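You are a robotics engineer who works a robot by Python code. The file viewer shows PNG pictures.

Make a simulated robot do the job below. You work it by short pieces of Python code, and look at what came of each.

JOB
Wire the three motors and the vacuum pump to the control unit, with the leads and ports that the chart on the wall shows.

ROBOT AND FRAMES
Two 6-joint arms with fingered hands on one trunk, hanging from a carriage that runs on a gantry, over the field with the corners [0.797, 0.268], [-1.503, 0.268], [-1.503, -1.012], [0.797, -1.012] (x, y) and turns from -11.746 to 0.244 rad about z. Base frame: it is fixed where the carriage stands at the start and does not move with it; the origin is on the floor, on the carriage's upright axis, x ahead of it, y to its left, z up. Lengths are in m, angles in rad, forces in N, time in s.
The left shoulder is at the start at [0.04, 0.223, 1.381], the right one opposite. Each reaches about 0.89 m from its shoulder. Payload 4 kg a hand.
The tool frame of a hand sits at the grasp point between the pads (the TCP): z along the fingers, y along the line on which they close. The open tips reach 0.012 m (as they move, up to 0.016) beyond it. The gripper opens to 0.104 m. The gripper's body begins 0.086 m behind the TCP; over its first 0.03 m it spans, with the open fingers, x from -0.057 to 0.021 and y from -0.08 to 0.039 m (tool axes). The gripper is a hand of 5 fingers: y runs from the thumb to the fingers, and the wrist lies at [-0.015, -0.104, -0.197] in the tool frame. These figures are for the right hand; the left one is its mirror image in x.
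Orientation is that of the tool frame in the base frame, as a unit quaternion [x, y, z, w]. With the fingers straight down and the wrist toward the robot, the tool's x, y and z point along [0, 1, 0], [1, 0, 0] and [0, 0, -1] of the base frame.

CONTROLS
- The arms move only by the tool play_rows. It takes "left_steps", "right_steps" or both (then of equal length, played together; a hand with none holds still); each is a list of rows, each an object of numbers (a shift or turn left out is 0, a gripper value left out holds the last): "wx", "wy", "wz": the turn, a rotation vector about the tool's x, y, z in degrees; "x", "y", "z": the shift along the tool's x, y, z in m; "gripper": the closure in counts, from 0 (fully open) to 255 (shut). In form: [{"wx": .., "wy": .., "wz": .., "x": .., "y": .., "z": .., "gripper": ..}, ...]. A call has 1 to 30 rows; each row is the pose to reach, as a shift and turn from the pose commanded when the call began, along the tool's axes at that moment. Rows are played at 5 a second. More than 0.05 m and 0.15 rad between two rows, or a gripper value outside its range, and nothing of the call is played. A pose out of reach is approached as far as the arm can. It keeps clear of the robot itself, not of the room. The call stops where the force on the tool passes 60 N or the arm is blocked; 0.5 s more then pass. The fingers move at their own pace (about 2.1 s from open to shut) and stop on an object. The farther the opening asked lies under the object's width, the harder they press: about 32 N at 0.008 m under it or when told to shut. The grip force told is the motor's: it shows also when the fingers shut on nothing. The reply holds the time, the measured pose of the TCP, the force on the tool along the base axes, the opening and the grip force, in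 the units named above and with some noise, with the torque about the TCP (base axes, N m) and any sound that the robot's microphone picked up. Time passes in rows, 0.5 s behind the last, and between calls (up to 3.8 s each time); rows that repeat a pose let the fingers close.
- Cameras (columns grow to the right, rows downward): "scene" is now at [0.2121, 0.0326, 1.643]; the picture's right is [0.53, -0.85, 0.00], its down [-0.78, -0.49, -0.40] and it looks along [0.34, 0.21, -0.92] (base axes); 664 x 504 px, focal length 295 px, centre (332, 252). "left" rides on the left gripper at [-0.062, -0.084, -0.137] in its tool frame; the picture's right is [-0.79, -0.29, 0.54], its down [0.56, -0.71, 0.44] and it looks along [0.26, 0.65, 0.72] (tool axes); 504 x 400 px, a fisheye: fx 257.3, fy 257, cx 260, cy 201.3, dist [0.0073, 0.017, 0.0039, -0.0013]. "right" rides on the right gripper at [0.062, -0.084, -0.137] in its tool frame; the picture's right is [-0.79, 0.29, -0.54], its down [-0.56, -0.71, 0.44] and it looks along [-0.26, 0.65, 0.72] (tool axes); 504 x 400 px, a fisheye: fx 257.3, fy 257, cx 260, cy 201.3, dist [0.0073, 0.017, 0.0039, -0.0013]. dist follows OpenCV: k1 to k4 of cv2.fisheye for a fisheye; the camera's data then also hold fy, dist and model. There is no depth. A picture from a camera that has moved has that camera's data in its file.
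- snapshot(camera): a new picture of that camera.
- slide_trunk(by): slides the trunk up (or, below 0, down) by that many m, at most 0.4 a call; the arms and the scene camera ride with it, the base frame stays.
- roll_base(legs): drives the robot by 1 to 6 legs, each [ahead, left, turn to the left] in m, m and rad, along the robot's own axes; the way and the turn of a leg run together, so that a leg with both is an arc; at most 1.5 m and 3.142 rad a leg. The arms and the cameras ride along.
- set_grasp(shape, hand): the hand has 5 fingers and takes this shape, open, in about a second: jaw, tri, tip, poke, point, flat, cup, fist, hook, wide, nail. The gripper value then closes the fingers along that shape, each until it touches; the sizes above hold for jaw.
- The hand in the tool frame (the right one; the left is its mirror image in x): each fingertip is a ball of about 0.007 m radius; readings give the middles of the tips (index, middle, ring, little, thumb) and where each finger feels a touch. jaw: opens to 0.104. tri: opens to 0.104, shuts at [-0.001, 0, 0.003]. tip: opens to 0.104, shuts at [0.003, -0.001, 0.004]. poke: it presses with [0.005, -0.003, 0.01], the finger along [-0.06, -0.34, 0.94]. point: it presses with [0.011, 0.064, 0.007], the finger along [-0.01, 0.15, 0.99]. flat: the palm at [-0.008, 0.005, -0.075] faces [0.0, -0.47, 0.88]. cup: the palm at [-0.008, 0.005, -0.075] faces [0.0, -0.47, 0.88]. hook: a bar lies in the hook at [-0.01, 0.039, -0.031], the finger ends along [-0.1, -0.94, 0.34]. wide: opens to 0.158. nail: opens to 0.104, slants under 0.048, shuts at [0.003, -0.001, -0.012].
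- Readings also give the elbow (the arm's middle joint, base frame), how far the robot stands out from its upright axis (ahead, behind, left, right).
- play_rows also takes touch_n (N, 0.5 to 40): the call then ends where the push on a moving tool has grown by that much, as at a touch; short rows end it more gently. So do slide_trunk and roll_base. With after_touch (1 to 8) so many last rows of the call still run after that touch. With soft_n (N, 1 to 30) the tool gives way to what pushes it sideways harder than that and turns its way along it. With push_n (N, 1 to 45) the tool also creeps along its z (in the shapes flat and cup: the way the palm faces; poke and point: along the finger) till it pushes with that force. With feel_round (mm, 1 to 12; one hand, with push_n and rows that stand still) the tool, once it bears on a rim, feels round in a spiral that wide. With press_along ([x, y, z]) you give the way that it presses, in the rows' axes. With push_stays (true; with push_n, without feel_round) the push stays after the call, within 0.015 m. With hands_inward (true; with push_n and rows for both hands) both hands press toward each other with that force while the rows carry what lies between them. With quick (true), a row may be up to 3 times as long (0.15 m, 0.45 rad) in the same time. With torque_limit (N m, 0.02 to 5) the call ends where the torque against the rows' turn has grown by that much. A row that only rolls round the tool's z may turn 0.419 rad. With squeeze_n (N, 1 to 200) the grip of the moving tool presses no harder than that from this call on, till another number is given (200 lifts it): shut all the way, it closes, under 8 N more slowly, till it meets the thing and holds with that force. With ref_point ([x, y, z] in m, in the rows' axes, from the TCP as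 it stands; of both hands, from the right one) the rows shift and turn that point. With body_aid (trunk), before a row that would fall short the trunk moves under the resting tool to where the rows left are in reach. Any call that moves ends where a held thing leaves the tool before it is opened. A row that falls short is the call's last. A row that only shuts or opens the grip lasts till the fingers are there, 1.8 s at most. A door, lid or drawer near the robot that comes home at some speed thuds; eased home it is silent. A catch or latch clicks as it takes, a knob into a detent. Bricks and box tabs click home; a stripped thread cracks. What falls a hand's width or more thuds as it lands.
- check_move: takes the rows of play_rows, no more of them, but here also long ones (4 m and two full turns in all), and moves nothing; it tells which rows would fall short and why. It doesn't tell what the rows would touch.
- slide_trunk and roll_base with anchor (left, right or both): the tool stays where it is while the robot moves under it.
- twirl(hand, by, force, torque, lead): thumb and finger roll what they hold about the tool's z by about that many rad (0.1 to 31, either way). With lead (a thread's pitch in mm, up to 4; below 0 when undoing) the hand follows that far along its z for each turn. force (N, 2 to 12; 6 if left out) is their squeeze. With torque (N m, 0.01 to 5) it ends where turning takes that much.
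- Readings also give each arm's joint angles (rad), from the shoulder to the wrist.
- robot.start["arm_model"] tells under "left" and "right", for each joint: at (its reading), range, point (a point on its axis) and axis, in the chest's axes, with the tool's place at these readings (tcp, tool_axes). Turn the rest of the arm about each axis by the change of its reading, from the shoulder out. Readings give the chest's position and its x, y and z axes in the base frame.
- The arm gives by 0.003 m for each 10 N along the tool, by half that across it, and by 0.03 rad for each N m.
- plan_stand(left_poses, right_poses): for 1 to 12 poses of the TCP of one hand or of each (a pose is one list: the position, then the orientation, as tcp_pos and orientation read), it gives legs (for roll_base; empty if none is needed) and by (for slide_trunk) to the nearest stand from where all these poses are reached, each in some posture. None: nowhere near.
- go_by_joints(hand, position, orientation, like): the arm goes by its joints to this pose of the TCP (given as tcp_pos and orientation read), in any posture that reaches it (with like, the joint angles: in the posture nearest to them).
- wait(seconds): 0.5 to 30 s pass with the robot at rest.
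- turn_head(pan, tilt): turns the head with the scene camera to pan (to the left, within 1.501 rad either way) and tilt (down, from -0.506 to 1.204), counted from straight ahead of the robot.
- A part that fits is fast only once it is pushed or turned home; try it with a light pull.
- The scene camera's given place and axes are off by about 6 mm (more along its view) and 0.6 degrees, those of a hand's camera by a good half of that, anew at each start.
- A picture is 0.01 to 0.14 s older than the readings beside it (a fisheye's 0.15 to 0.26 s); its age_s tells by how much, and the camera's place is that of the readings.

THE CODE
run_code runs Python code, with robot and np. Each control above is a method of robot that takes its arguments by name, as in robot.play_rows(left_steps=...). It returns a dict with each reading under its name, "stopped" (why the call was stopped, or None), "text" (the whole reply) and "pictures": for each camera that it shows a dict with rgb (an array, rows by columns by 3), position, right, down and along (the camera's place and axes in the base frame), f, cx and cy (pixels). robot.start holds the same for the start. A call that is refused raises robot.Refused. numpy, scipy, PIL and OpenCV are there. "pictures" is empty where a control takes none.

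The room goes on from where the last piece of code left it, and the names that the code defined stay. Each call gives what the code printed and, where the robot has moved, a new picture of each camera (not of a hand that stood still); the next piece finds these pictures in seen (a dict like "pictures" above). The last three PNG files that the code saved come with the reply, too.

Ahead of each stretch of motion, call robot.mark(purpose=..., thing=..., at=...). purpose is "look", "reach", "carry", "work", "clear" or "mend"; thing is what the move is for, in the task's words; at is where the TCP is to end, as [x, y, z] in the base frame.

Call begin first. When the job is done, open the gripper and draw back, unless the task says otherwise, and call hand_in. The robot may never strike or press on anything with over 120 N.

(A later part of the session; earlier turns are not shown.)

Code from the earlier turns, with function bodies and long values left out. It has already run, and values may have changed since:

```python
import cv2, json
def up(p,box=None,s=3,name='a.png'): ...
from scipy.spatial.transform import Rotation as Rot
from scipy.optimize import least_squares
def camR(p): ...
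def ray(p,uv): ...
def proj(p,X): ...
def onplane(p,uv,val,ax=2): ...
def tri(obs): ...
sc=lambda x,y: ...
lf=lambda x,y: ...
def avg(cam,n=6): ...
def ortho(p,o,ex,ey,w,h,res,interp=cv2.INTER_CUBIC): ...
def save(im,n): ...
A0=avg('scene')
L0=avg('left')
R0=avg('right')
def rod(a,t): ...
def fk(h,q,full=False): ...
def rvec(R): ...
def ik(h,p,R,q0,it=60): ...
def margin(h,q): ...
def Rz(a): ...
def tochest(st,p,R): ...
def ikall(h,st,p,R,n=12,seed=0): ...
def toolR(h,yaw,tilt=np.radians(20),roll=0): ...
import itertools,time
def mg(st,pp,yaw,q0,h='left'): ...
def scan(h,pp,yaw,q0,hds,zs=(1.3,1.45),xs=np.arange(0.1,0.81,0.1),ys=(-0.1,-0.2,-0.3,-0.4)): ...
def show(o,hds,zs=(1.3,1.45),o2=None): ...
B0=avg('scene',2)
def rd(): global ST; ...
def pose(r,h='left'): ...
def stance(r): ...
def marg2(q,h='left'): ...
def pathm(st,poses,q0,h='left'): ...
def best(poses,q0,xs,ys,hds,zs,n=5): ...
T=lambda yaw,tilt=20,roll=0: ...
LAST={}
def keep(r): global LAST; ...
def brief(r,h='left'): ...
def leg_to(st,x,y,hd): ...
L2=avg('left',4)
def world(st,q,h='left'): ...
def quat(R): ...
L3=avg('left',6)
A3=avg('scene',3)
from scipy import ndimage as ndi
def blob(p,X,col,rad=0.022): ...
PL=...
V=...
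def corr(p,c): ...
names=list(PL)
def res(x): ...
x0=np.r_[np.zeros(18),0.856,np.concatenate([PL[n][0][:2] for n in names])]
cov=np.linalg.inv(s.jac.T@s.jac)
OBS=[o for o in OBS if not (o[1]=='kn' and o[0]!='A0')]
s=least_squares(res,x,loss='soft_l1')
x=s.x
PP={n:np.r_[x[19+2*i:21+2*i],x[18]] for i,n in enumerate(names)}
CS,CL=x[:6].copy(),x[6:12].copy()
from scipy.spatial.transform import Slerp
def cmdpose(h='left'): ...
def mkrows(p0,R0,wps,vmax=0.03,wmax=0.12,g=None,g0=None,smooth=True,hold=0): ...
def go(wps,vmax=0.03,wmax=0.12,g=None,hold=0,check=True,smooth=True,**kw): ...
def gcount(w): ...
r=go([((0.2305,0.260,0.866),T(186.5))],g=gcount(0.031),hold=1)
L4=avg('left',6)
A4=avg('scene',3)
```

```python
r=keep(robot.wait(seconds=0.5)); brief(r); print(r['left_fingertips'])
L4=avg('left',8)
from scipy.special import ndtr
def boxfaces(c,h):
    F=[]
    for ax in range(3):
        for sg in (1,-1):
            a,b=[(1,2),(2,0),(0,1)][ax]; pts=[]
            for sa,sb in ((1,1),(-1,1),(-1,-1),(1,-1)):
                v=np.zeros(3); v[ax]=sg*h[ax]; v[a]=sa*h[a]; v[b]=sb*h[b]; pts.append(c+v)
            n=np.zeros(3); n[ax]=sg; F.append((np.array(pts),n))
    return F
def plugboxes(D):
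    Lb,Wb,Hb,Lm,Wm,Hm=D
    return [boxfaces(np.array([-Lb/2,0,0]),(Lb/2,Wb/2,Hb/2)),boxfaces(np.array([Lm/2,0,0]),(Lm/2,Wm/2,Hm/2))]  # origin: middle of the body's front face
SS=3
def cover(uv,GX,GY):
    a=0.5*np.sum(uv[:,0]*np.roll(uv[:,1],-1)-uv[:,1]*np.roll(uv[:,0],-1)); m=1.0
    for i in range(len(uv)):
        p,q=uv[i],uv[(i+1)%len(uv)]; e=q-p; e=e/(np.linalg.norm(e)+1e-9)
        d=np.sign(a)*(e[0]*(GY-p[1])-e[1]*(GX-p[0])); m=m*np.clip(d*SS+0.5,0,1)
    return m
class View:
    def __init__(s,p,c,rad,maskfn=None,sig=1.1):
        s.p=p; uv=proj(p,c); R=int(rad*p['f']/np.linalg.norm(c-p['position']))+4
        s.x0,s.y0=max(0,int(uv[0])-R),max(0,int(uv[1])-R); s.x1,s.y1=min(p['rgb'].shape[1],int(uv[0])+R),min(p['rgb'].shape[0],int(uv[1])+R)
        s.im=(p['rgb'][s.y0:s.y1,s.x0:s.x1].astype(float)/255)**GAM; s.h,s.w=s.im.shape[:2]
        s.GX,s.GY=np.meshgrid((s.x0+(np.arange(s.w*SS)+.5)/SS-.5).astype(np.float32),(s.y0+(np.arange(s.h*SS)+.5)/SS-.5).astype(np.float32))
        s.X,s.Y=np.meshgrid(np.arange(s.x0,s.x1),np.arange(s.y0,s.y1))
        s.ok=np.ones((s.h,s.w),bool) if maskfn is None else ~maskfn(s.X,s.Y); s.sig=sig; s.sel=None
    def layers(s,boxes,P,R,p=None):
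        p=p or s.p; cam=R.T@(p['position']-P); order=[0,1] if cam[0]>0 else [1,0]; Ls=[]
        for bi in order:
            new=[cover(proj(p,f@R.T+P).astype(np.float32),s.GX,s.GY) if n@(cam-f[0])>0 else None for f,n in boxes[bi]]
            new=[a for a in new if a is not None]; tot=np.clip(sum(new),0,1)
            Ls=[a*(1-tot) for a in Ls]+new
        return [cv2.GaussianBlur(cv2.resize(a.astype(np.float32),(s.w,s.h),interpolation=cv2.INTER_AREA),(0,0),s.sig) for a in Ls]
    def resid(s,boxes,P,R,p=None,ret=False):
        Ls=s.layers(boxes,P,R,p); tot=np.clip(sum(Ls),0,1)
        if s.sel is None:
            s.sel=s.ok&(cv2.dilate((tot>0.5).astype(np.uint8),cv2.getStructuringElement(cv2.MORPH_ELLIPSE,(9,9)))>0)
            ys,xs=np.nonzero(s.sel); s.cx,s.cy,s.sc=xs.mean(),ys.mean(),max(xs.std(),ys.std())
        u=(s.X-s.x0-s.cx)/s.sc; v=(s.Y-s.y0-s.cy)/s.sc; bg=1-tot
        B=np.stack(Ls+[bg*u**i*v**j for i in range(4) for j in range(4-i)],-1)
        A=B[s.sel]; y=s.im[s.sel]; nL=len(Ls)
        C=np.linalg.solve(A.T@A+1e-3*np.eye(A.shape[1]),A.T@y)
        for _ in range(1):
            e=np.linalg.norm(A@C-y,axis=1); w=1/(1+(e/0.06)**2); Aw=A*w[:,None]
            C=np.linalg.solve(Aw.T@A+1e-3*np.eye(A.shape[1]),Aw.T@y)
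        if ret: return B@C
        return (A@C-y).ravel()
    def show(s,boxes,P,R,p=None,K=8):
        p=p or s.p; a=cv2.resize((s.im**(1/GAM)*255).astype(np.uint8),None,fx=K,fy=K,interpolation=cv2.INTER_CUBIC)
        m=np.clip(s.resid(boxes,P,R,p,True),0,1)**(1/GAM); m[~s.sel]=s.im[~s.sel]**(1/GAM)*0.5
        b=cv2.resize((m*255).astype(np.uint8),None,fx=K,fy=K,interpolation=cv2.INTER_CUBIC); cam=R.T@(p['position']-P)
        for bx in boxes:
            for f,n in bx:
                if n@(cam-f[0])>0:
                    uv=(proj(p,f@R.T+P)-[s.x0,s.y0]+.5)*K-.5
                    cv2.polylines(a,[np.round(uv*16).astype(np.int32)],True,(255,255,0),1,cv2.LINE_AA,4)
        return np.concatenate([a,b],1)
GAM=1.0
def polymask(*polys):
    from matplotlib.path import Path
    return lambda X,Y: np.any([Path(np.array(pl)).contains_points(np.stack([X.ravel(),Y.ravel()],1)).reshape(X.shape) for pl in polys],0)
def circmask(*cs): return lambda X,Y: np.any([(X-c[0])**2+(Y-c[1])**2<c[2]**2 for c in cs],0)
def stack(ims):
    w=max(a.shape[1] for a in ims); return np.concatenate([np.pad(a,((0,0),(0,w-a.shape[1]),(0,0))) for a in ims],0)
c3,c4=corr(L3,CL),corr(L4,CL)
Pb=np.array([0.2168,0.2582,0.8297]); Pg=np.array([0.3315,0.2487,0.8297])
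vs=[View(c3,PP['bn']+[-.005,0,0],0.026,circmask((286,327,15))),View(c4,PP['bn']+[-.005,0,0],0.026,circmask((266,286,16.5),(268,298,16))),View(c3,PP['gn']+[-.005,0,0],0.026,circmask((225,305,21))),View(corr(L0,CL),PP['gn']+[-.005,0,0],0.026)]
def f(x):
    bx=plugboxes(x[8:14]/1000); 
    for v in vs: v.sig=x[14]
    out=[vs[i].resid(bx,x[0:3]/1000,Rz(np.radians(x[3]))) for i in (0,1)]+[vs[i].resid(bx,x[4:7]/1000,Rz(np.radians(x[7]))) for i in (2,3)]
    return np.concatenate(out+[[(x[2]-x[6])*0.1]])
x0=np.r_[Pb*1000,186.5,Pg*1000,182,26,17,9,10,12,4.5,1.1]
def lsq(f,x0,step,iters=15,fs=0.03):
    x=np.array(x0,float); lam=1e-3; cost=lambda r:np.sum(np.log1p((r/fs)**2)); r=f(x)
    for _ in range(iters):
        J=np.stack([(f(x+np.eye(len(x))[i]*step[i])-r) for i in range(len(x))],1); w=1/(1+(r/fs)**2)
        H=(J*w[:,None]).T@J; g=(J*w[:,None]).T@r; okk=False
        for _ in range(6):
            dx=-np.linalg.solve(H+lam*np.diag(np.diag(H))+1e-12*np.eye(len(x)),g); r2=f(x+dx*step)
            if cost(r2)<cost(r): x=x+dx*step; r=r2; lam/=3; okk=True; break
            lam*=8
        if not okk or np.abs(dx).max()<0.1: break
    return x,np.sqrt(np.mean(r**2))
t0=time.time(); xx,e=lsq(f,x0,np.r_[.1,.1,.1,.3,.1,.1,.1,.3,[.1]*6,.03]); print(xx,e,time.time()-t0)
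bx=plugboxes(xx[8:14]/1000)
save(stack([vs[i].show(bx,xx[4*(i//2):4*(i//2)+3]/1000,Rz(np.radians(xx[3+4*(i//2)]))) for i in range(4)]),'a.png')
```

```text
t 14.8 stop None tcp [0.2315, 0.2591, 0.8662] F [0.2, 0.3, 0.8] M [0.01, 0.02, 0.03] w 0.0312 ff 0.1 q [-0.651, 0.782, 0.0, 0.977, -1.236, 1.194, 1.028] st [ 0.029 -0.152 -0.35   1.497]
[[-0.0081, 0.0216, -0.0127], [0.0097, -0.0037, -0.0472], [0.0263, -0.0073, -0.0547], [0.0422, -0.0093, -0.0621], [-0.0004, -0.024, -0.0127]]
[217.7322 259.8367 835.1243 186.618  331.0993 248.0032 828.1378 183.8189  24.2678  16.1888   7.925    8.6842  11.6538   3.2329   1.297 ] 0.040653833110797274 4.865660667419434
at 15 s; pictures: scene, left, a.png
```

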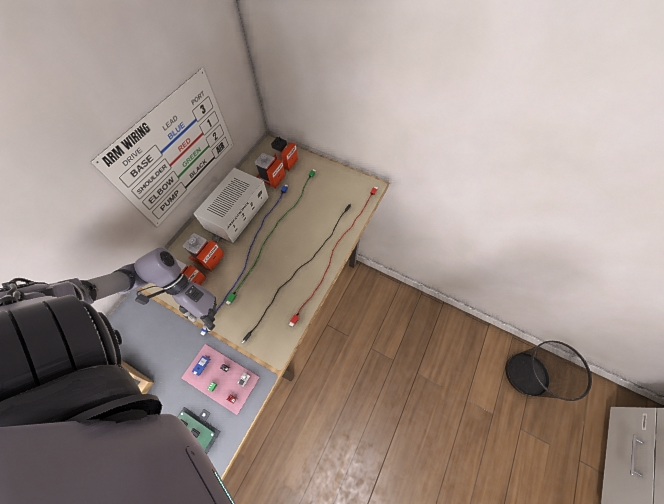

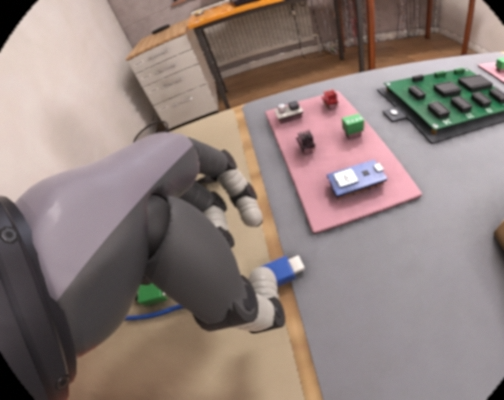

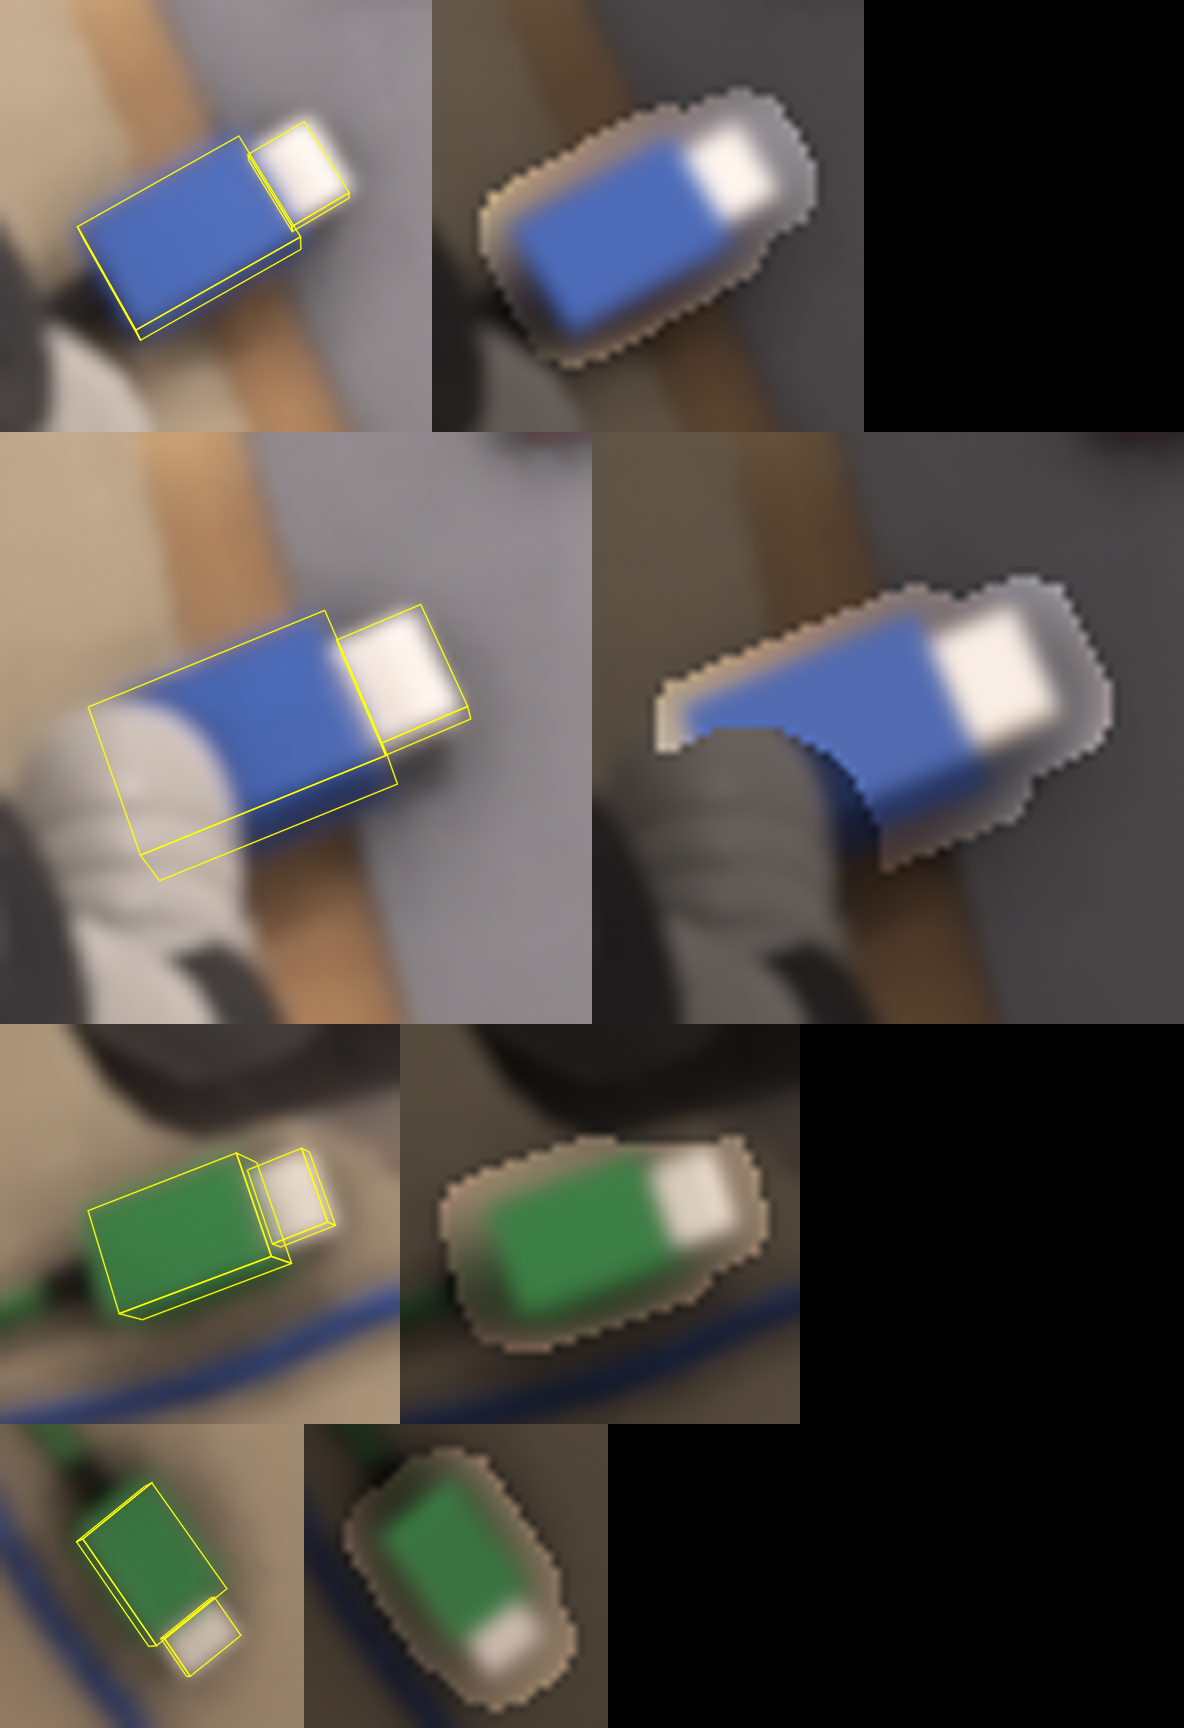

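```python
PHI=np.radians(9)
CP=np.array([-0.0038,-0.0012,-0.0127])   # pinch middle in the tool frame
def G(yaw,tilt=20,roll=0): return T(yaw,tilt,roll)@Rz(-PHI)
def tcp_for(pinch,R): return np.asarray(pinch)-R@CP
Rg=G(186.5)
print('tips rel.',Rg@(np.array(r['left_fingertips'][0])-CP),Rg@(np.array(r['left_fingertips'][4])-CP))
robot.mark(purpose="reach",thing="blue lead, near plug",at=tcp_for((0.2306,0.2603,0.832),Rg).tolist())
r=go([(tcp_for((0.2306,0.2603,0.850),Rg),Rg)],vmax=0.02,wmax=0.08)
L5=avg('left',6)
r=go([(tcp_for((0.2306,0.2603,0.826),Rg),Rg)],vmax=0.004,smooth=False,touch_n=2.5)
print(r['text'])
L6=avg('left',6)
p_,R_=pose(r); print('tips',[(p_+R_@np.array(t)).round(4) for t in r['left_fingertips']])
up(L6,(180,170,360,350),7,'a.png')
```

```text
tips rel. [ 0.002  -0.0231  0.0002] [-0.0028  0.0229  0.0001]
t 15.9 stop None tcp [0.2308, 0.259, 0.8371] F [0.2, 0.2, 0.4] M [0.01, 0.0, -0.03] w 0.031 ff 0.1 q [-0.602, 0.714, 0.0, 0.874, -1.223, 1.127, 1.054] st [ 0.029 -0.152 -0.35   1.497]
t 18.0 stop stopped in row 7 (left hand): the force on the tool changed by as much as was asked; the commanded pose now lies on the row's line, as far along as the tool got tcp [0.2302, 0.2593, 0.8146] F [-0.1, -0.5, 0.8] M [-0.07, 0.0, 0.03] w 0.031 ff 0.2 q [-0.51, 0.667, 0.0, 0.735, -1.271, 1.157, 0.993] st [ 0.029 -0.152 -0.35   1.497]
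clock: 18.0
left_tcp_pos: [0.2302, 0.2593, 0.8146]
left_orientation: [0.976, 0.134, -0.173, -0.003]
left_ft_force: [-0.1, -0.5, 0.8]
left_moment: [-0.07, 0.0, 0.03]
left_width: 0.031
left_finger_force: 0.2
left_shape: nail
left_fingertips: [[-0.0084, 0.0217, -0.012], [0.0097, -0.0037, -0.0472], [0.0263, -0.0073, -0.0547], [0.0422, -0.0093, -0.0621], [0.0005, -0.024, -0.0137]]
left_touch: [[-0.0036, 0.0177, -0.0051], -, -, -, -]
left_joint angles: [-0.51, 0.667, 0.0, 0.735, -1.271, 1.157, 0.993]
left_elbow: [0.1156, 0.2806, 1.244]
right_tcp_pos: [0.4391, -0.7548, 1.1567]
right_orientation: [0.819, 0.573, 0.0, 0.0]
right_ft_force: [-0.9, -0.3, -0.1]
right_moment: [-0.01, 0.02, 0.01]
right_width: 0.1038
right_finger_force: 0.1
right_shape: jaw
right_fingertips: [[0.0109, 0.0583, 0.0027], [-0.0109, 0.0588, 0.0035], [-0.0314, 0.0585, 0.0006], [-0.0547, 0.0556, -0.0184], [-0.0003, -0.059, 0.0023]]
right_joint angles: [0.447, 0.445, 0.0, 1.623, 0.44, -1.421, 0.023]
right_elbow: [0.091, -0.5698, 1.2281]
left joints allow a turn about the tool's z of: [2.793, -1.047]
trunk travel left (down, up): [-0.75, 0.05]
robot x, y, heading: [0.0293, -0.1507, -0.351]
stands out: [0.668, 0.138, 0.641, 0.487]
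chest position: [0.0292, -0.1517, 1.4971]
chest axes: [[0.9394, -0.3428, 0.0], [0.3428, 0.9394, 0.0], [0.0, 0.0, 1.0]]
head pan, tilt: [0.848, 1.098]
stopped in row 7 (left hand): the force on the tool changed by as much as was asked; the commanded pose now lies on the row's line, as far along as the tool got
tips [array([0.2323, 0.2367, 0.8276]), array([0.254 , 0.2673, 0.8559]), array([0.2706, 0.2755, 0.8576]), array([0.2869, 0.2819, 0.8593]), array([0.229 , 0.2831, 0.8286])]
at 18 s; pictures: scene, left, a.png
```

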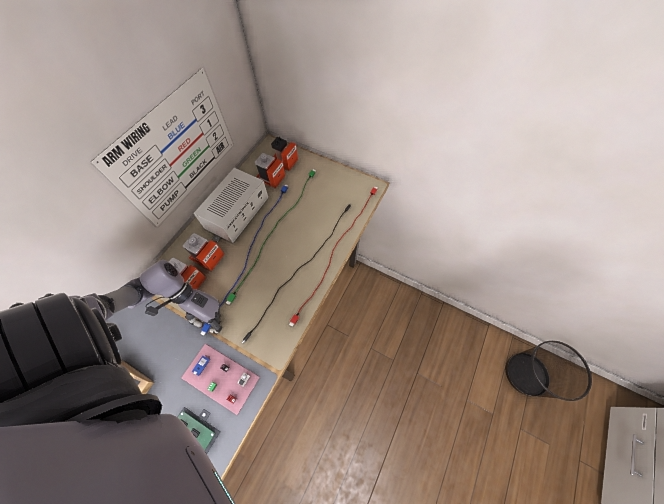

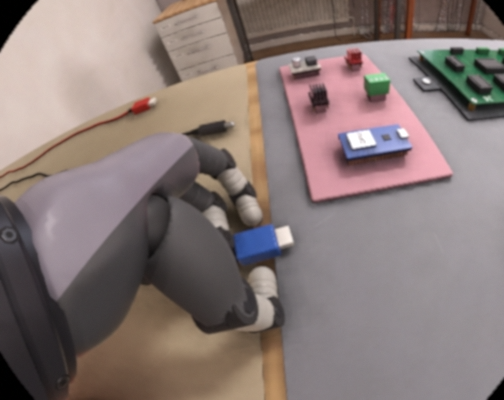

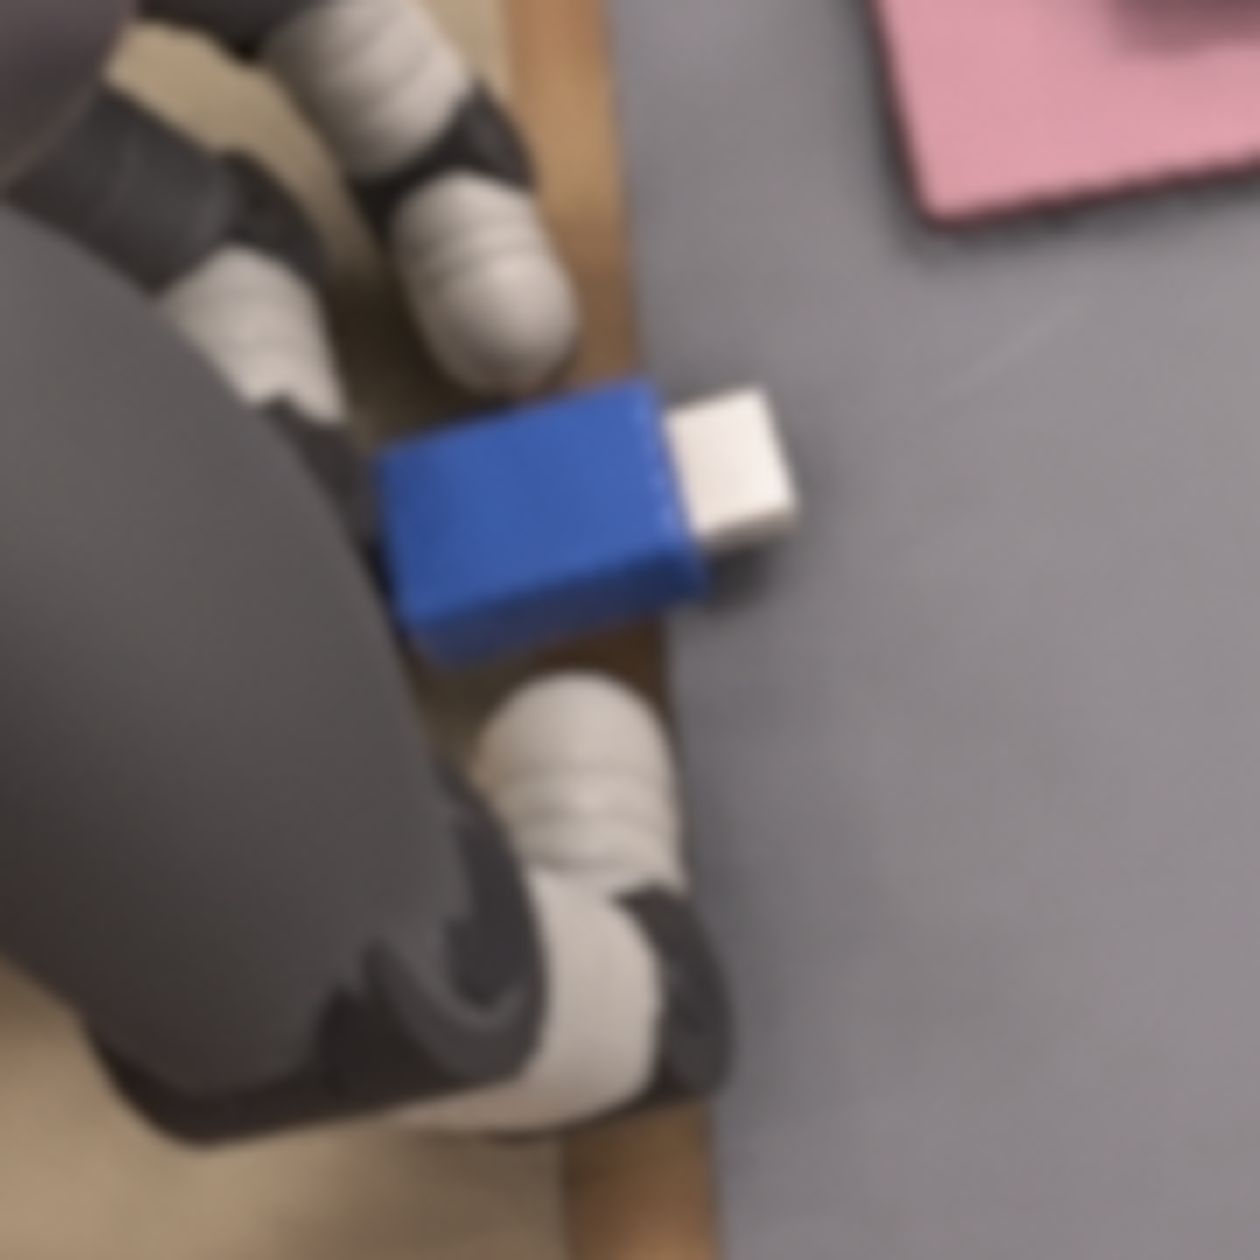

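```python
def still(n=2,g=None):
    row=dict(x=0.,y=0.,z=0.,wx=0.,wy=0.,wz=0.)
    if g is not None: row['gripper']=float(g)
    return [dict(row) for _ in range(n)]
def wtips(r):
    p_,R_=pose(r); t=r['left_fingertips']
    print('idx',t[0],'thumb',t[4],'world',(p_+R_@np.array(t[0])).round(4),(p_+R_@np.array(t[4])).round(4),'touch',r.get('left_touch'))
POSE6=pose(r)
p_,R_=pose(r)
r=keep(robot.play_rows(left_steps=still(2,255),squeeze_n=6,push_n=3,press_along=(R_.T@[0,0,-1.]).tolist())); brief(r); wtips(r)
L7=avg('left',6); POSE7=pose(r)
up(L7,(180,170,360,350),7,'a.png')
```

```text
t 20.5 stop None tcp [0.2298, 0.2614, 0.8141] F [-1.1, 0.0, 4.2] M [-0.01, -0.03, -0.04] w 0.0128 ff 5.9 q [-0.506, 0.667, 0.0, 0.726, -1.271, 1.159, 0.988] st [ 0.029 -0.152 -0.35   1.497]
idx [-0.0062, 0.0113, -0.0115] thumb [-0.0006, -0.0172, -0.0144] world [0.231  0.2493 0.8264] [0.2297 0.2784 0.8287] touch [[-0.0049, 0.0073, -0.0097], None, None, None, [-0.0005, -0.011, -0.0108]]
at 20 s; pictures: scene, left, a.png
```

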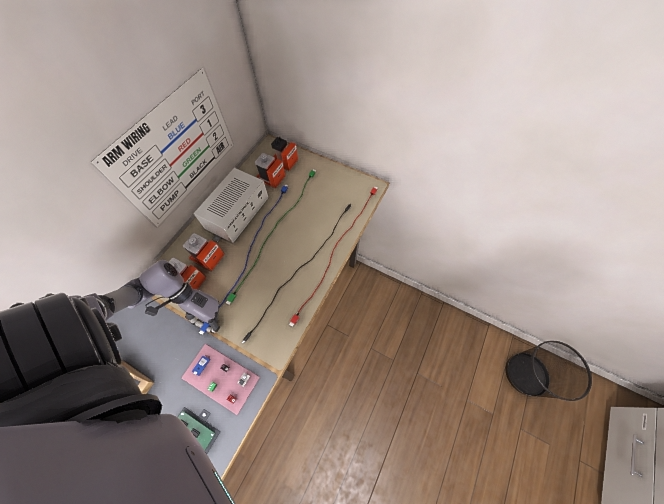

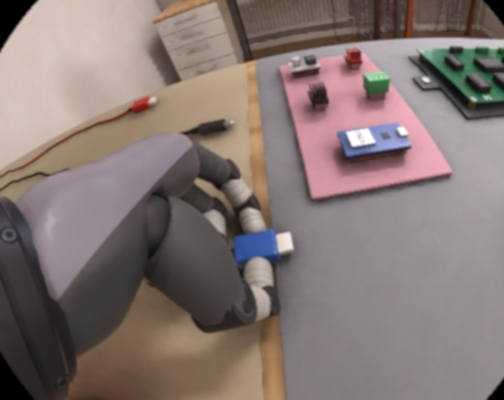

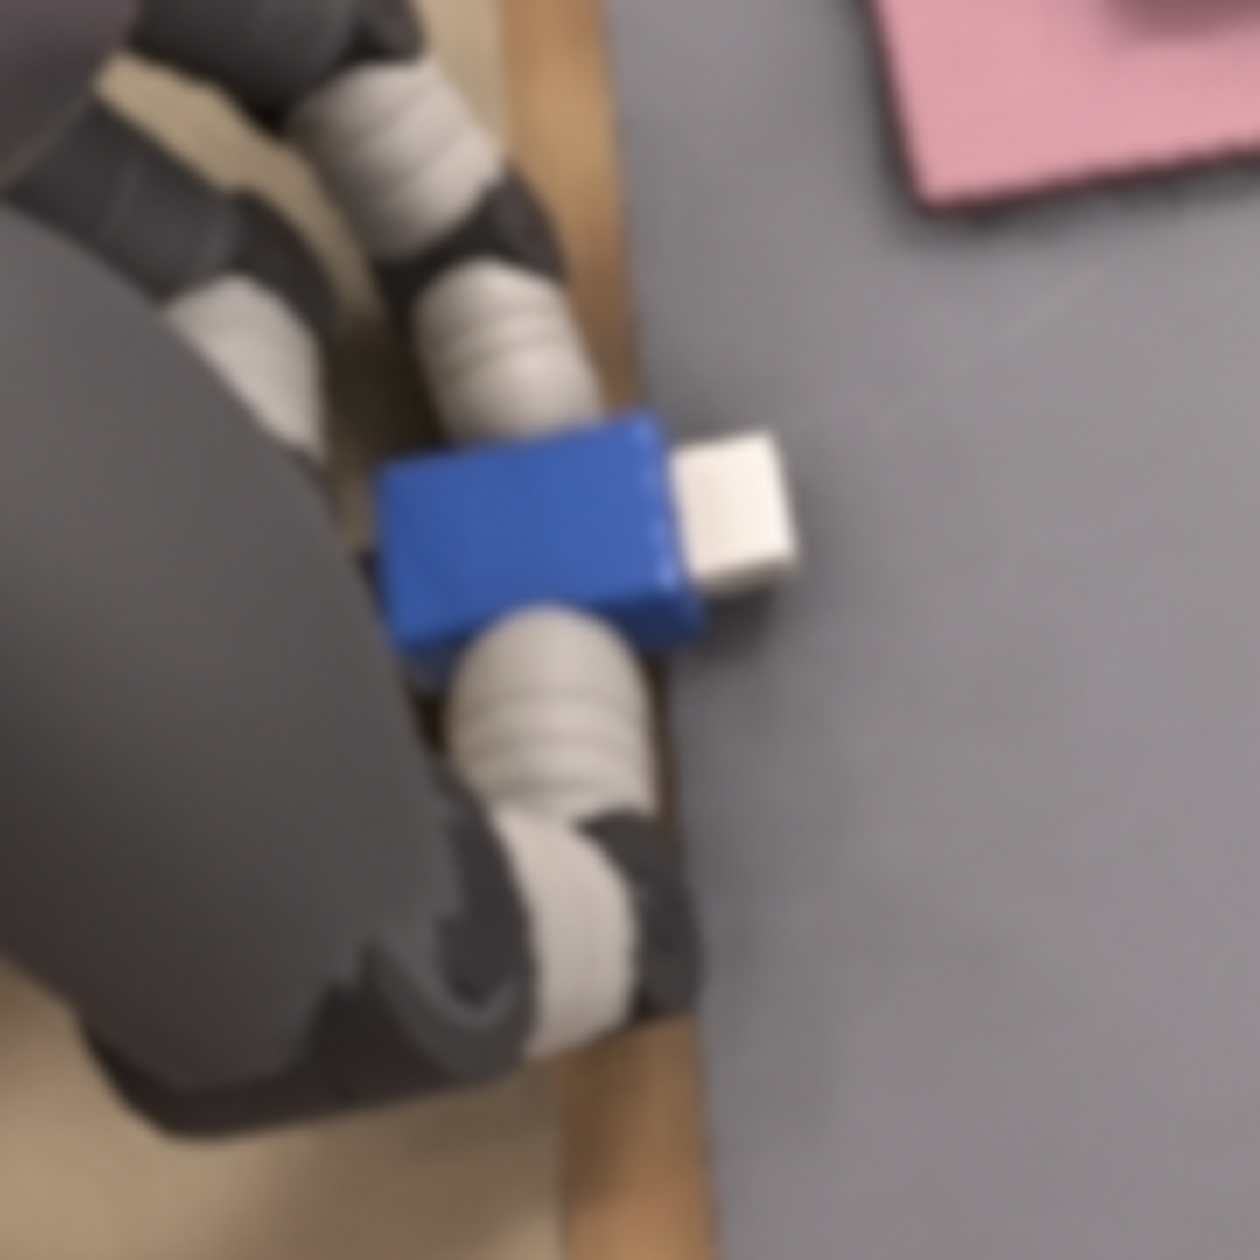

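```python
r=keep(robot.play_rows(left_steps=still(2,255),squeeze_n=20)); brief(r); wtips(r)
L8=avg('left',6); POSE8=pose(r)
robot.mark(purpose="carry",thing="blue lead, near plug",at=[0.65,0.36,0.85])
p_,R_=pose(r)
r=go([(p_+[0,0,0.045],R_)],vmax=0.012); wtips(r)
L9=avg('left',8); POSE9=pose(r)
def crop(p,box=(205,205,315,295),K=8):
    x0,y0,x1,y1=box; return cv2.resize(p['rgb'][y0:y1,x0:x1],None,fx=K,fy=K,interpolation=cv2.INTER_CUBIC)
save(np.concatenate([np.concatenate([crop(L6),crop(L7)],1),np.concatenate([crop(L8),crop(L9)],1)],0),'a.png')
```

```text
t 21.4 stop None tcp [0.2297, 0.2616, 0.8142] F [-0.7, 0.0, 4.5] M [0.01, 0.0, 0.04] w 0.0116 ff 20.3 q [-0.506, 0.667, 0.0, 0.726, -1.271, 1.159, 0.988] st [ 0.029 -0.152 -0.35   1.497]
idx [-0.0062, 0.0113, -0.0115] thumb [-0.0006, -0.0172, -0.0144] world [0.2309 0.2495 0.8265] [0.2296 0.2786 0.8288] touch [[-0.0035, 0.0076, -0.0083], None, None, None, [-0.002, -0.0127, -0.0087]]
t 22.9 stop None tcp [0.2297, 0.2605, 0.8584] F [0.4, -0.5, 0.2] M [0.0, -0.01, -0.02] w 0.0105 ff 8.6 q [-0.695, 0.766, 0.0, 0.997, -1.168, 1.087, 1.11] st [ 0.029 -0.152 -0.35   1.497]
idx [-0.0076, 0.01, -0.0113] thumb [-0.0001, -0.017, -0.0133] world [0.2293 0.2493 0.8711] [0.2297 0.2774 0.8718] touch [[-0.0052, 0.0054, -0.0106], None, None, None, [-0.0003, -0.0115, -0.0117]]
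at 23 s; pictures: scene, left, a.png
```

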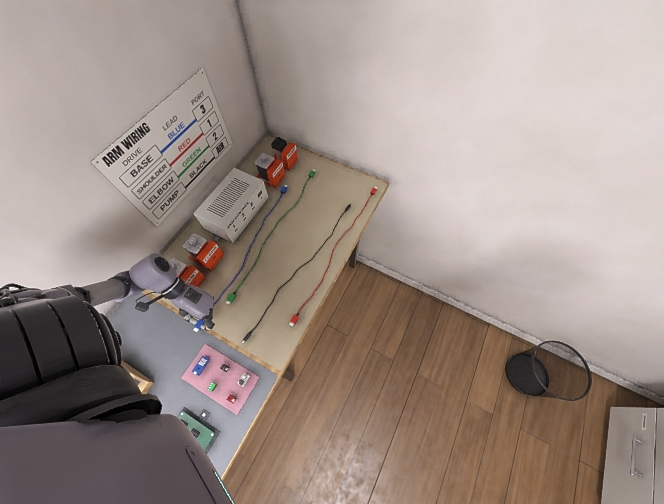

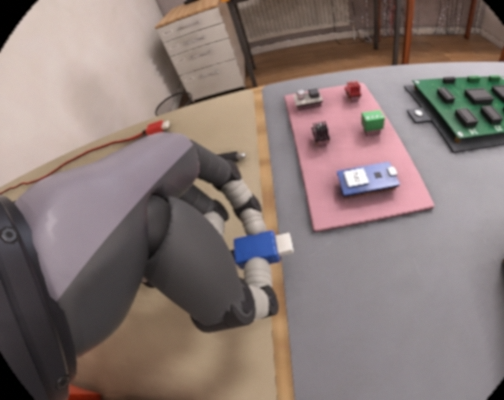

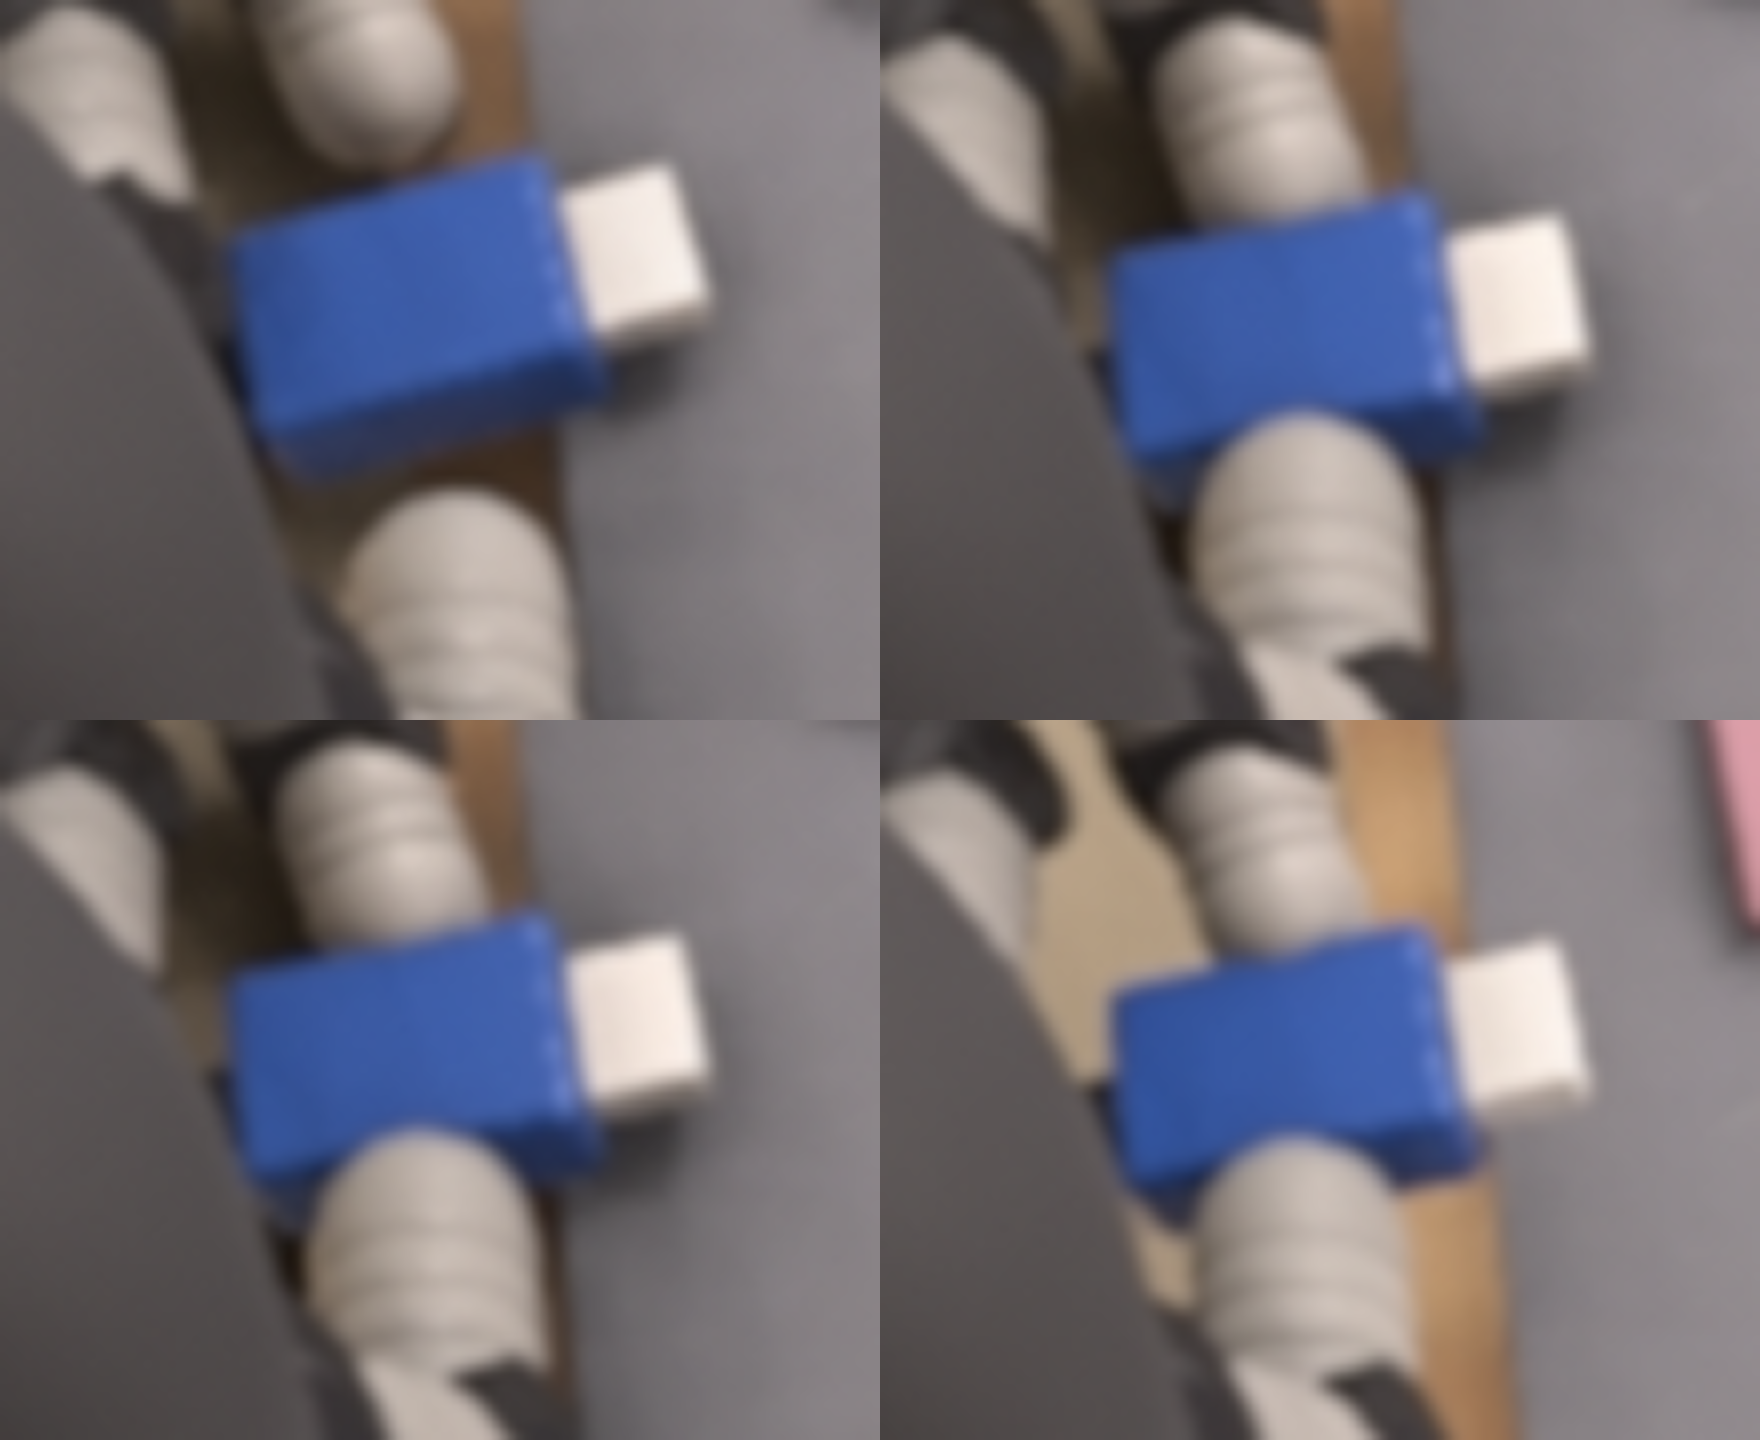

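```python
def plug_edges(D):
    Lb,Wb,Hb,Lm,Wm,Hm=D; w,h,m,k=Wb/2,Hb/2,Wm/2,Hm/2
    # plug frame: x to the tip, z up; the camera is on the -y side (thumb side)
    return {'far':((-Lb,w,h),(0,w,h),'c',(0.1,0.9),14),
            'ridge':((-Lb,-w,h),(0,-w,h),'v',(0.1,0.9),14),
            'low':((-Lb,-w,-h),(0,-w,-h),'c',(0.08,0.9),14),
            'rear':((-Lb,-w,h),(-Lb,w,h),'c',(0.15,0.85),9),
            'root':((0,-m,k),(0,m,k),'l',(0.2,0.8),7),
            'tip':((Lm,-m,k),(Lm,m,k),'l',(0.2,0.8),7),
            'mfar':((0,m,k),(Lm,m,k),'l',(0.25,0.75),5)}
def chans(p,col):
    im=p['rgb'].astype(np.float32); r_,g_,b_=im[...,0],im[...,1],im[...,2]
    c={'b':b_-r_,'g':g_-(r_+b_)/2,'r':r_-(g_+b_)/2}[col]; v={'b':b_,'g':g_,'r':r_}[col]
    l={'b':r_,'g':r_,'r':b_}[col] if False else im.min(2)
    return {k:ndi.spline_filter(a,3) for k,a in (('c',c),('v',v),('l',l))}
def tipmask(p,r,uv,pad=2.0):
    p_,R_=pose(r); th=p_+R_@np.array(r['left_fingertips'][4]); c=proj(p,th); rad=0.0085*p['f']/np.linalg.norm(th-p['position'])+pad
    return np.linalg.norm(uv-c,axis=-1)<rad
def measure(p,CH,D,P,R,mask=None,w=2.5):
    out=[]; ctr=proj(p,P+R@np.array([-D[0]/2,0,D[2]/2])); cm=proj(p,P+R@np.array([D[3]/2,0,D[5]/2]))
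    for nm,(a,b,ch,(s0,s1),n) in plug_edges(D).items():
        a,b=np.array(a),np.array(b); ua,ub=proj(p,P+R@a),proj(p,P+R@b); t=(ub-ua)/np.linalg.norm(ub-ua); nn=np.array([-t[1],t[0]])
        if nn@((ua+ub)/2-(cm if ch=='l' else ctr))<0: nn=-nn
        for s_ in np.linspace(s0,s1,n):
            u=proj(p,P+R@(a+(b-a)*s_))
            if mask is not None and mask(u,nm): continue
            o=np.arange(-w-0.6,w+0.61,0.1); pr=0
            for dt in (-0.7,0,0.7):
                q=u+o[:,None]*nn+dt*t; pr=pr+ndi.map_coordinates(CH[ch],[q[:,1],q[:,0]],order=3,prefilter=False)/3
            g=pr[:-12]-pr[12:]; i=np.argmax(g)
            if i==0 or i==len(g)-1 or g[i]<4: continue
            lo=g[i]*0.75; j0=i; j1=i
            while j0>0 and g[j0-1]>lo: j0-=1
            while j1<len(g)-1 and g[j1+1]>lo: j1+=1
            ww=g[j0:j1+1]-lo; off=(o[6:-6][j0:j1+1]*ww).sum()/ww.sum()
            out.append((nm,s_,u+off*nn,nn,g[i]))
    return out
def eres(p,ms,D,P,R,bias=None):
    E=plug_edges(D); o=[]
    for nm,s_,u,nn,g in ms:
        a,b=np.array(E[nm][0]),np.array(E[nm][1]); o.append((u-proj(p,P+R@(a+(b-a)*s_)))@nn-(bias.get(nm,0) if bias else 0))
    return np.array(o)
def eshow(p,ms,D,P,R,K=10,rad=42):
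    c=proj(p,P+R@[-0.008,0,0]); x0,y0=int(c[0])-rad,int(c[1])-int(rad*0.8); a=crop(p,(x0,y0,x0+2*rad,y0+int(1.6*rad)),K).copy(); cam=R.T@(p['position']-P)
    for bx in plugboxes(D):
        for f,n in bx:
            if n@(cam-f[0])>0: cv2.polylines(a,[np.round(((proj(p,f@R.T+P)-[x0,y0]+.5)*K-.5)*16).astype(np.int32)],True,(255,255,0),1,cv2.LINE_AA,4)
    for m in ms: cv2.circle(a,tuple(np.round((m[2]-[x0,y0]+.5)*K-.5).astype(int).tolist()),3,(255,0,255),-1)
    return a
ZT=0.8205
cams=[corr(a,CL) for a in (L6,L7,L8)]; CHs=[chans(a,'b') for a in cams]
thumb=lambda u,nm: nm in('ridge','low') and np.linalg.norm(u-[258,272])<18.5
masks=[None,thumb,thumb]
D=np.array([26,17.5,10,10,12,4.5])/1000
xq=np.r_[26,17.5,10,10,12, 216.5,258.5,186.5, 216.5,262,181, 216.5,262,181]
def unpack(x):
    D=np.r_[x[:5],4.5]/1000; return D,[(np.array([x[5+3*i]/1000,x[6+3*i]/1000,ZT+D[2]/2]),Rz(np.radians(x[7+3*i]))) for i in range(3)]
for it in range(4):
    D,ps=unpack(xq); MS=[measure(cams[i],CHs[i],D,*ps[i],masks[i],3.5 if it<2 else 2) for i in range(3)]
    def f(x):
        D,ps=unpack(x); return np.concatenate([eres(cams[i],MS[i],D,*ps[i]) for i in range(3)])
    xq=least_squares(f,xq,loss='soft_l1',f_scale=0.2).x
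print(xq,np.std(f(xq))); D,ps=unpack(xq)
for i in range(3):
    e=eres(cams[i],MS[i],D,*ps[i]); print({nm:(round(float(np.median([a for a,m in zip(e,MS[i]) if m[0]==nm] or [9])),2)) for nm in plug_edges(D)})
save(np.concatenate([eshow(cams[i],MS[i],D,*ps[i]) for i in (0,2)],1),'a.png')
```

```text
[ 95265.8584   5708.327   -9403.8709  15833.4013 -11502.4397 -37976.8635  -2254.9685    178.3214    -71.8226  -1657.9242    187.7118    687.4548
  -1814.9147    188.0191] 3.048762414321314e-08
{'far': 0.0, 'ridge': 9.0, 'low': 9.0, 'rear': 9.0, 'root': 9.0, 'tip': 9.0, 'mfar': 9.0}
{'far': 9.0, 'ridge': -0.0, 'low': 9.0, 'rear': 9.0, 'root': 9.0, 'tip': 9.0, 'mfar': 0.0}
{'far': 9.0, 'ridge': 0.0, 'low': 9.0, 'rear': 9.0, 'root': -0.0, 'tip': 9.0, 'mfar': 0.0}
Traceback (most recent call last):
  File "code23", line 67, in <module>
    save(np.concatenate([eshow(cams[i],MS[i],D,*ps[i]) for i in (0,2)],1),'a.png')
                         ~~~~~^^^^^^^^^^^^^^^^^^^^^^^^
  File "code23", line 45, in eshow
    c=proj(p,P+R@[-0.008,0,0]); x0,y0=int(c[0])-rad,int(c[1])-int(rad*0.8); a=crop(p,(x0,y0,x0+2*rad,y0+int(1.6*rad)),K).copy(); cam=R.T@(p['position']-P)
                                                                              ~~~~^^^^^^^^^^^^^^^^^^^^^^^^^^^^^^^^^^^^^^
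  File "code22", line 9, in crop
    x0,y0,x1,y1=box; return cv2.resize(p['rgb'][y0:y1,x0:x1],None,fx=K,fy=K,interpolation=cv2.INTER_CUBIC)
                            ~~~~~~~~~~^^^^^^^^^^^^^^^^^^^^^^^^^^^^^^^^^^^^^^^^^^^^^^^^^^^^^^^^^^^^^^^^^^^^
cv2.error: OpenCV(4.12.0) /io/opencv/modules/imgproc/src/resize.cpp:4208: error: (-215:Assertion failed) !ssize.empty() in function 'resize'
at 23 s; pictures: none, as the robot has not moved
```

```python
cr=lambda x,y:np.array([(x+.5)/8-.5+205,(y+.5)/8-.5+205])
for nm,uv in (('rear far',(232,243)),('front far',(545,158)),('front near',(592,345)),('rear near',(262,432))): print(nm,onplane(cams[0],cr(*uv),0.8305))
for nm,uv in (('tip far',(668,163)),('tip near',(712,300))): print(nm,onplane(cams[0],cr(*uv),0.8278))
print('low',onplane(cams[0],cr(310,485),0.8205),onplane(cams[0],cr(608,400),0.8205))
p_,R_=POSE6
print(proj(cams[0],p_+R_@np.array([-0.0084,0.0217,-0.012])),proj(cams[0],p_+R_@np.array([0.0005,-0.024,-0.0137])),cr(375,75),cr(455,600))
print(cams[0]['position'],L6['position'],R_.T@(L6['position']-p_))
```

```text
rear far [0.2464 0.2514 0.8305]
front far [0.2207 0.2484 0.8305]
front near [0.2185 0.265  0.8305]
rear near [0.2442 0.2682 0.8305]
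tip far [0.2113 0.2492 0.8278]
tip near [0.2094 0.2617 0.8278]
low [0.2434 0.269  0.8205] [0.219  0.2653 0.8205]
[254.9455 214.0977] [263.9794 279.8273] [251.4375 213.9375] [261.4375 279.5625]
[0.2009 0.3291 0.9692] [0.1998 0.3306 0.9699] [-0.0611 -0.0848 -0.1386]
at 23 s; pictures: none, as the robot has not moved
```

```python
def init_from(p,uv_far,uv_near,uv_rear,z):
    a,b,c=onplane(p,uv_far,z),onplane(p,uv_near,z),onplane(p,uv_rear,z); d=a-c
    return list((a+b)[:2]*500)+[np.degrees(np.arctan2(d[1],d[0]))%360]
xq=np.r_[26,17,10,9.5,12.3, init_from(cams[0],cr(545,158),cr(592,345),cr(232,243),0.8305),init_from(cams[1],cr(550,195),cr(582,388),cr(230,260),0.8305),init_from(cams[2],cr(550,195),cr(582,388),cr(230,260),0.8305)]
for it in range(4):
    D,ps=unpack(xq); MS=[measure(cams[i],CHs[i],D,*ps[i],masks[i],2.5 if it<2 else 2) for i in range(3)]
    x00=xq.copy()
    def f(x):
        D,ps=unpack(x); return np.concatenate([eres(cams[i],MS[i],D,*ps[i]) for i in range(3)]+[(x-x00)*0.02])
    xq=least_squares(f,xq,loss='soft_l1',f_scale=0.2).x
print(xq,np.std(f(xq))); D,ps=unpack(xq)
for i in range(3):
    e=eres(cams[i],MS[i],D,*ps[i]); print({nm:(round(float(np.median([a for a,m in zip(e,MS[i]) if m[0]==nm] or [9])),2)) for nm in plug_edges(D)})
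def fit6(p,col,D,P,R,mask,sp=(0.002,0.002,0.0007),sr=8,bias=None):
    """free pose; weak prior about the start pose (depth along the ray is held more tightly)"""
    CH=chans(p,col); P0_,R0_=P.copy(),R.copy(); x=np.zeros(6); un=lambda x:(P0_+R0_@x[:3]/1000,R0_@Rot.from_rotvec(np.radians(x[3:])).as_matrix())
    for it in range(4):
        ms=measure(p,CH,D,*un(x),mask,3 if it<1 else 2)
        g=lambda x:np.r_[eres(p,ms,D,*un(x),bias),0.25*x[:3]/1000/np.array(sp),0.25*x[3:]/sr]
        s=least_squares(g,x,loss='soft_l1',f_scale=0.2); x=s.x
    return (*un(x),x,ms,float(np.std(eres(p,ms,D,*un(x),bias))))
def intool(ps_,P,R): return ps_[1].T@(P-ps_[0]),ps_[1].T@R
def fromtool(ps_,P,R): return ps_[0]+ps_[1]@P,ps_[1]@R
for i in range(3): print(i,fit6(cams[i],'b',D,*ps[i],masks[i])[2::2])
c9=corr(L9,CL); Pt,Rt=intool(POSE8,*ps[2])
P9,R9,dx,ms9,sd=fit6(c9,'b',D,*fromtool(POSE9,Pt,Rt),thumb); print('lifted',dx,sd,Rot.from_matrix(R9).as_euler('ZYX',degrees=True))
save(np.concatenate([eshow(cams[0],MS[0],D,*ps[0]),eshow(c9,ms9,D,P9,R9)],1),'a.png')
```

```text
[ 25.9306  17.3301  11.6653   9.3577  12.3836 219.582  256.96   187.4357 219.4084 261.5324 182.9068 219.4344 261.6726 183.0043] 0.17580376199479086
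{'far': 0.1, 'ridge': 0.12, 'low': 0.01, 'rear': -0.03, 'root': -0.05, 'tip': -0.16, 'mfar': 0.02}
{'far': -0.06, 'ridge': -0.22, 'low': -0.02, 'rear': 0.04, 'root': 0.09, 'tip': 0.09, 'mfar': -0.06}
{'far': -0.13, 'ridge': -0.18, 'low': 0.1, 'rear': 0.05, 'root': -0.02, 'tip': 0.05, 'mfar': 0.01}
0 (array([-0.0189,  0.0539, -0.0727,  0.4696,  0.3586,  0.1493]), 0.1525641243608061)
1 (array([-0.0608,  0.1102, -0.2552, -0.6961,  1.2898,  0.7296]), 0.17113011261129085)
2 (array([-0.0532,  0.0761, -0.2134, -0.8133,  1.2343,  0.7199]), 0.18590183362220686)
lifted [ 0.8853 -0.1866 -0.1194 -4.2515 -1.6221  0.7673] 0.21088522470894666 [-176.1688   -1.5921   -4.2634]
at 23 s; pictures: a.png
```

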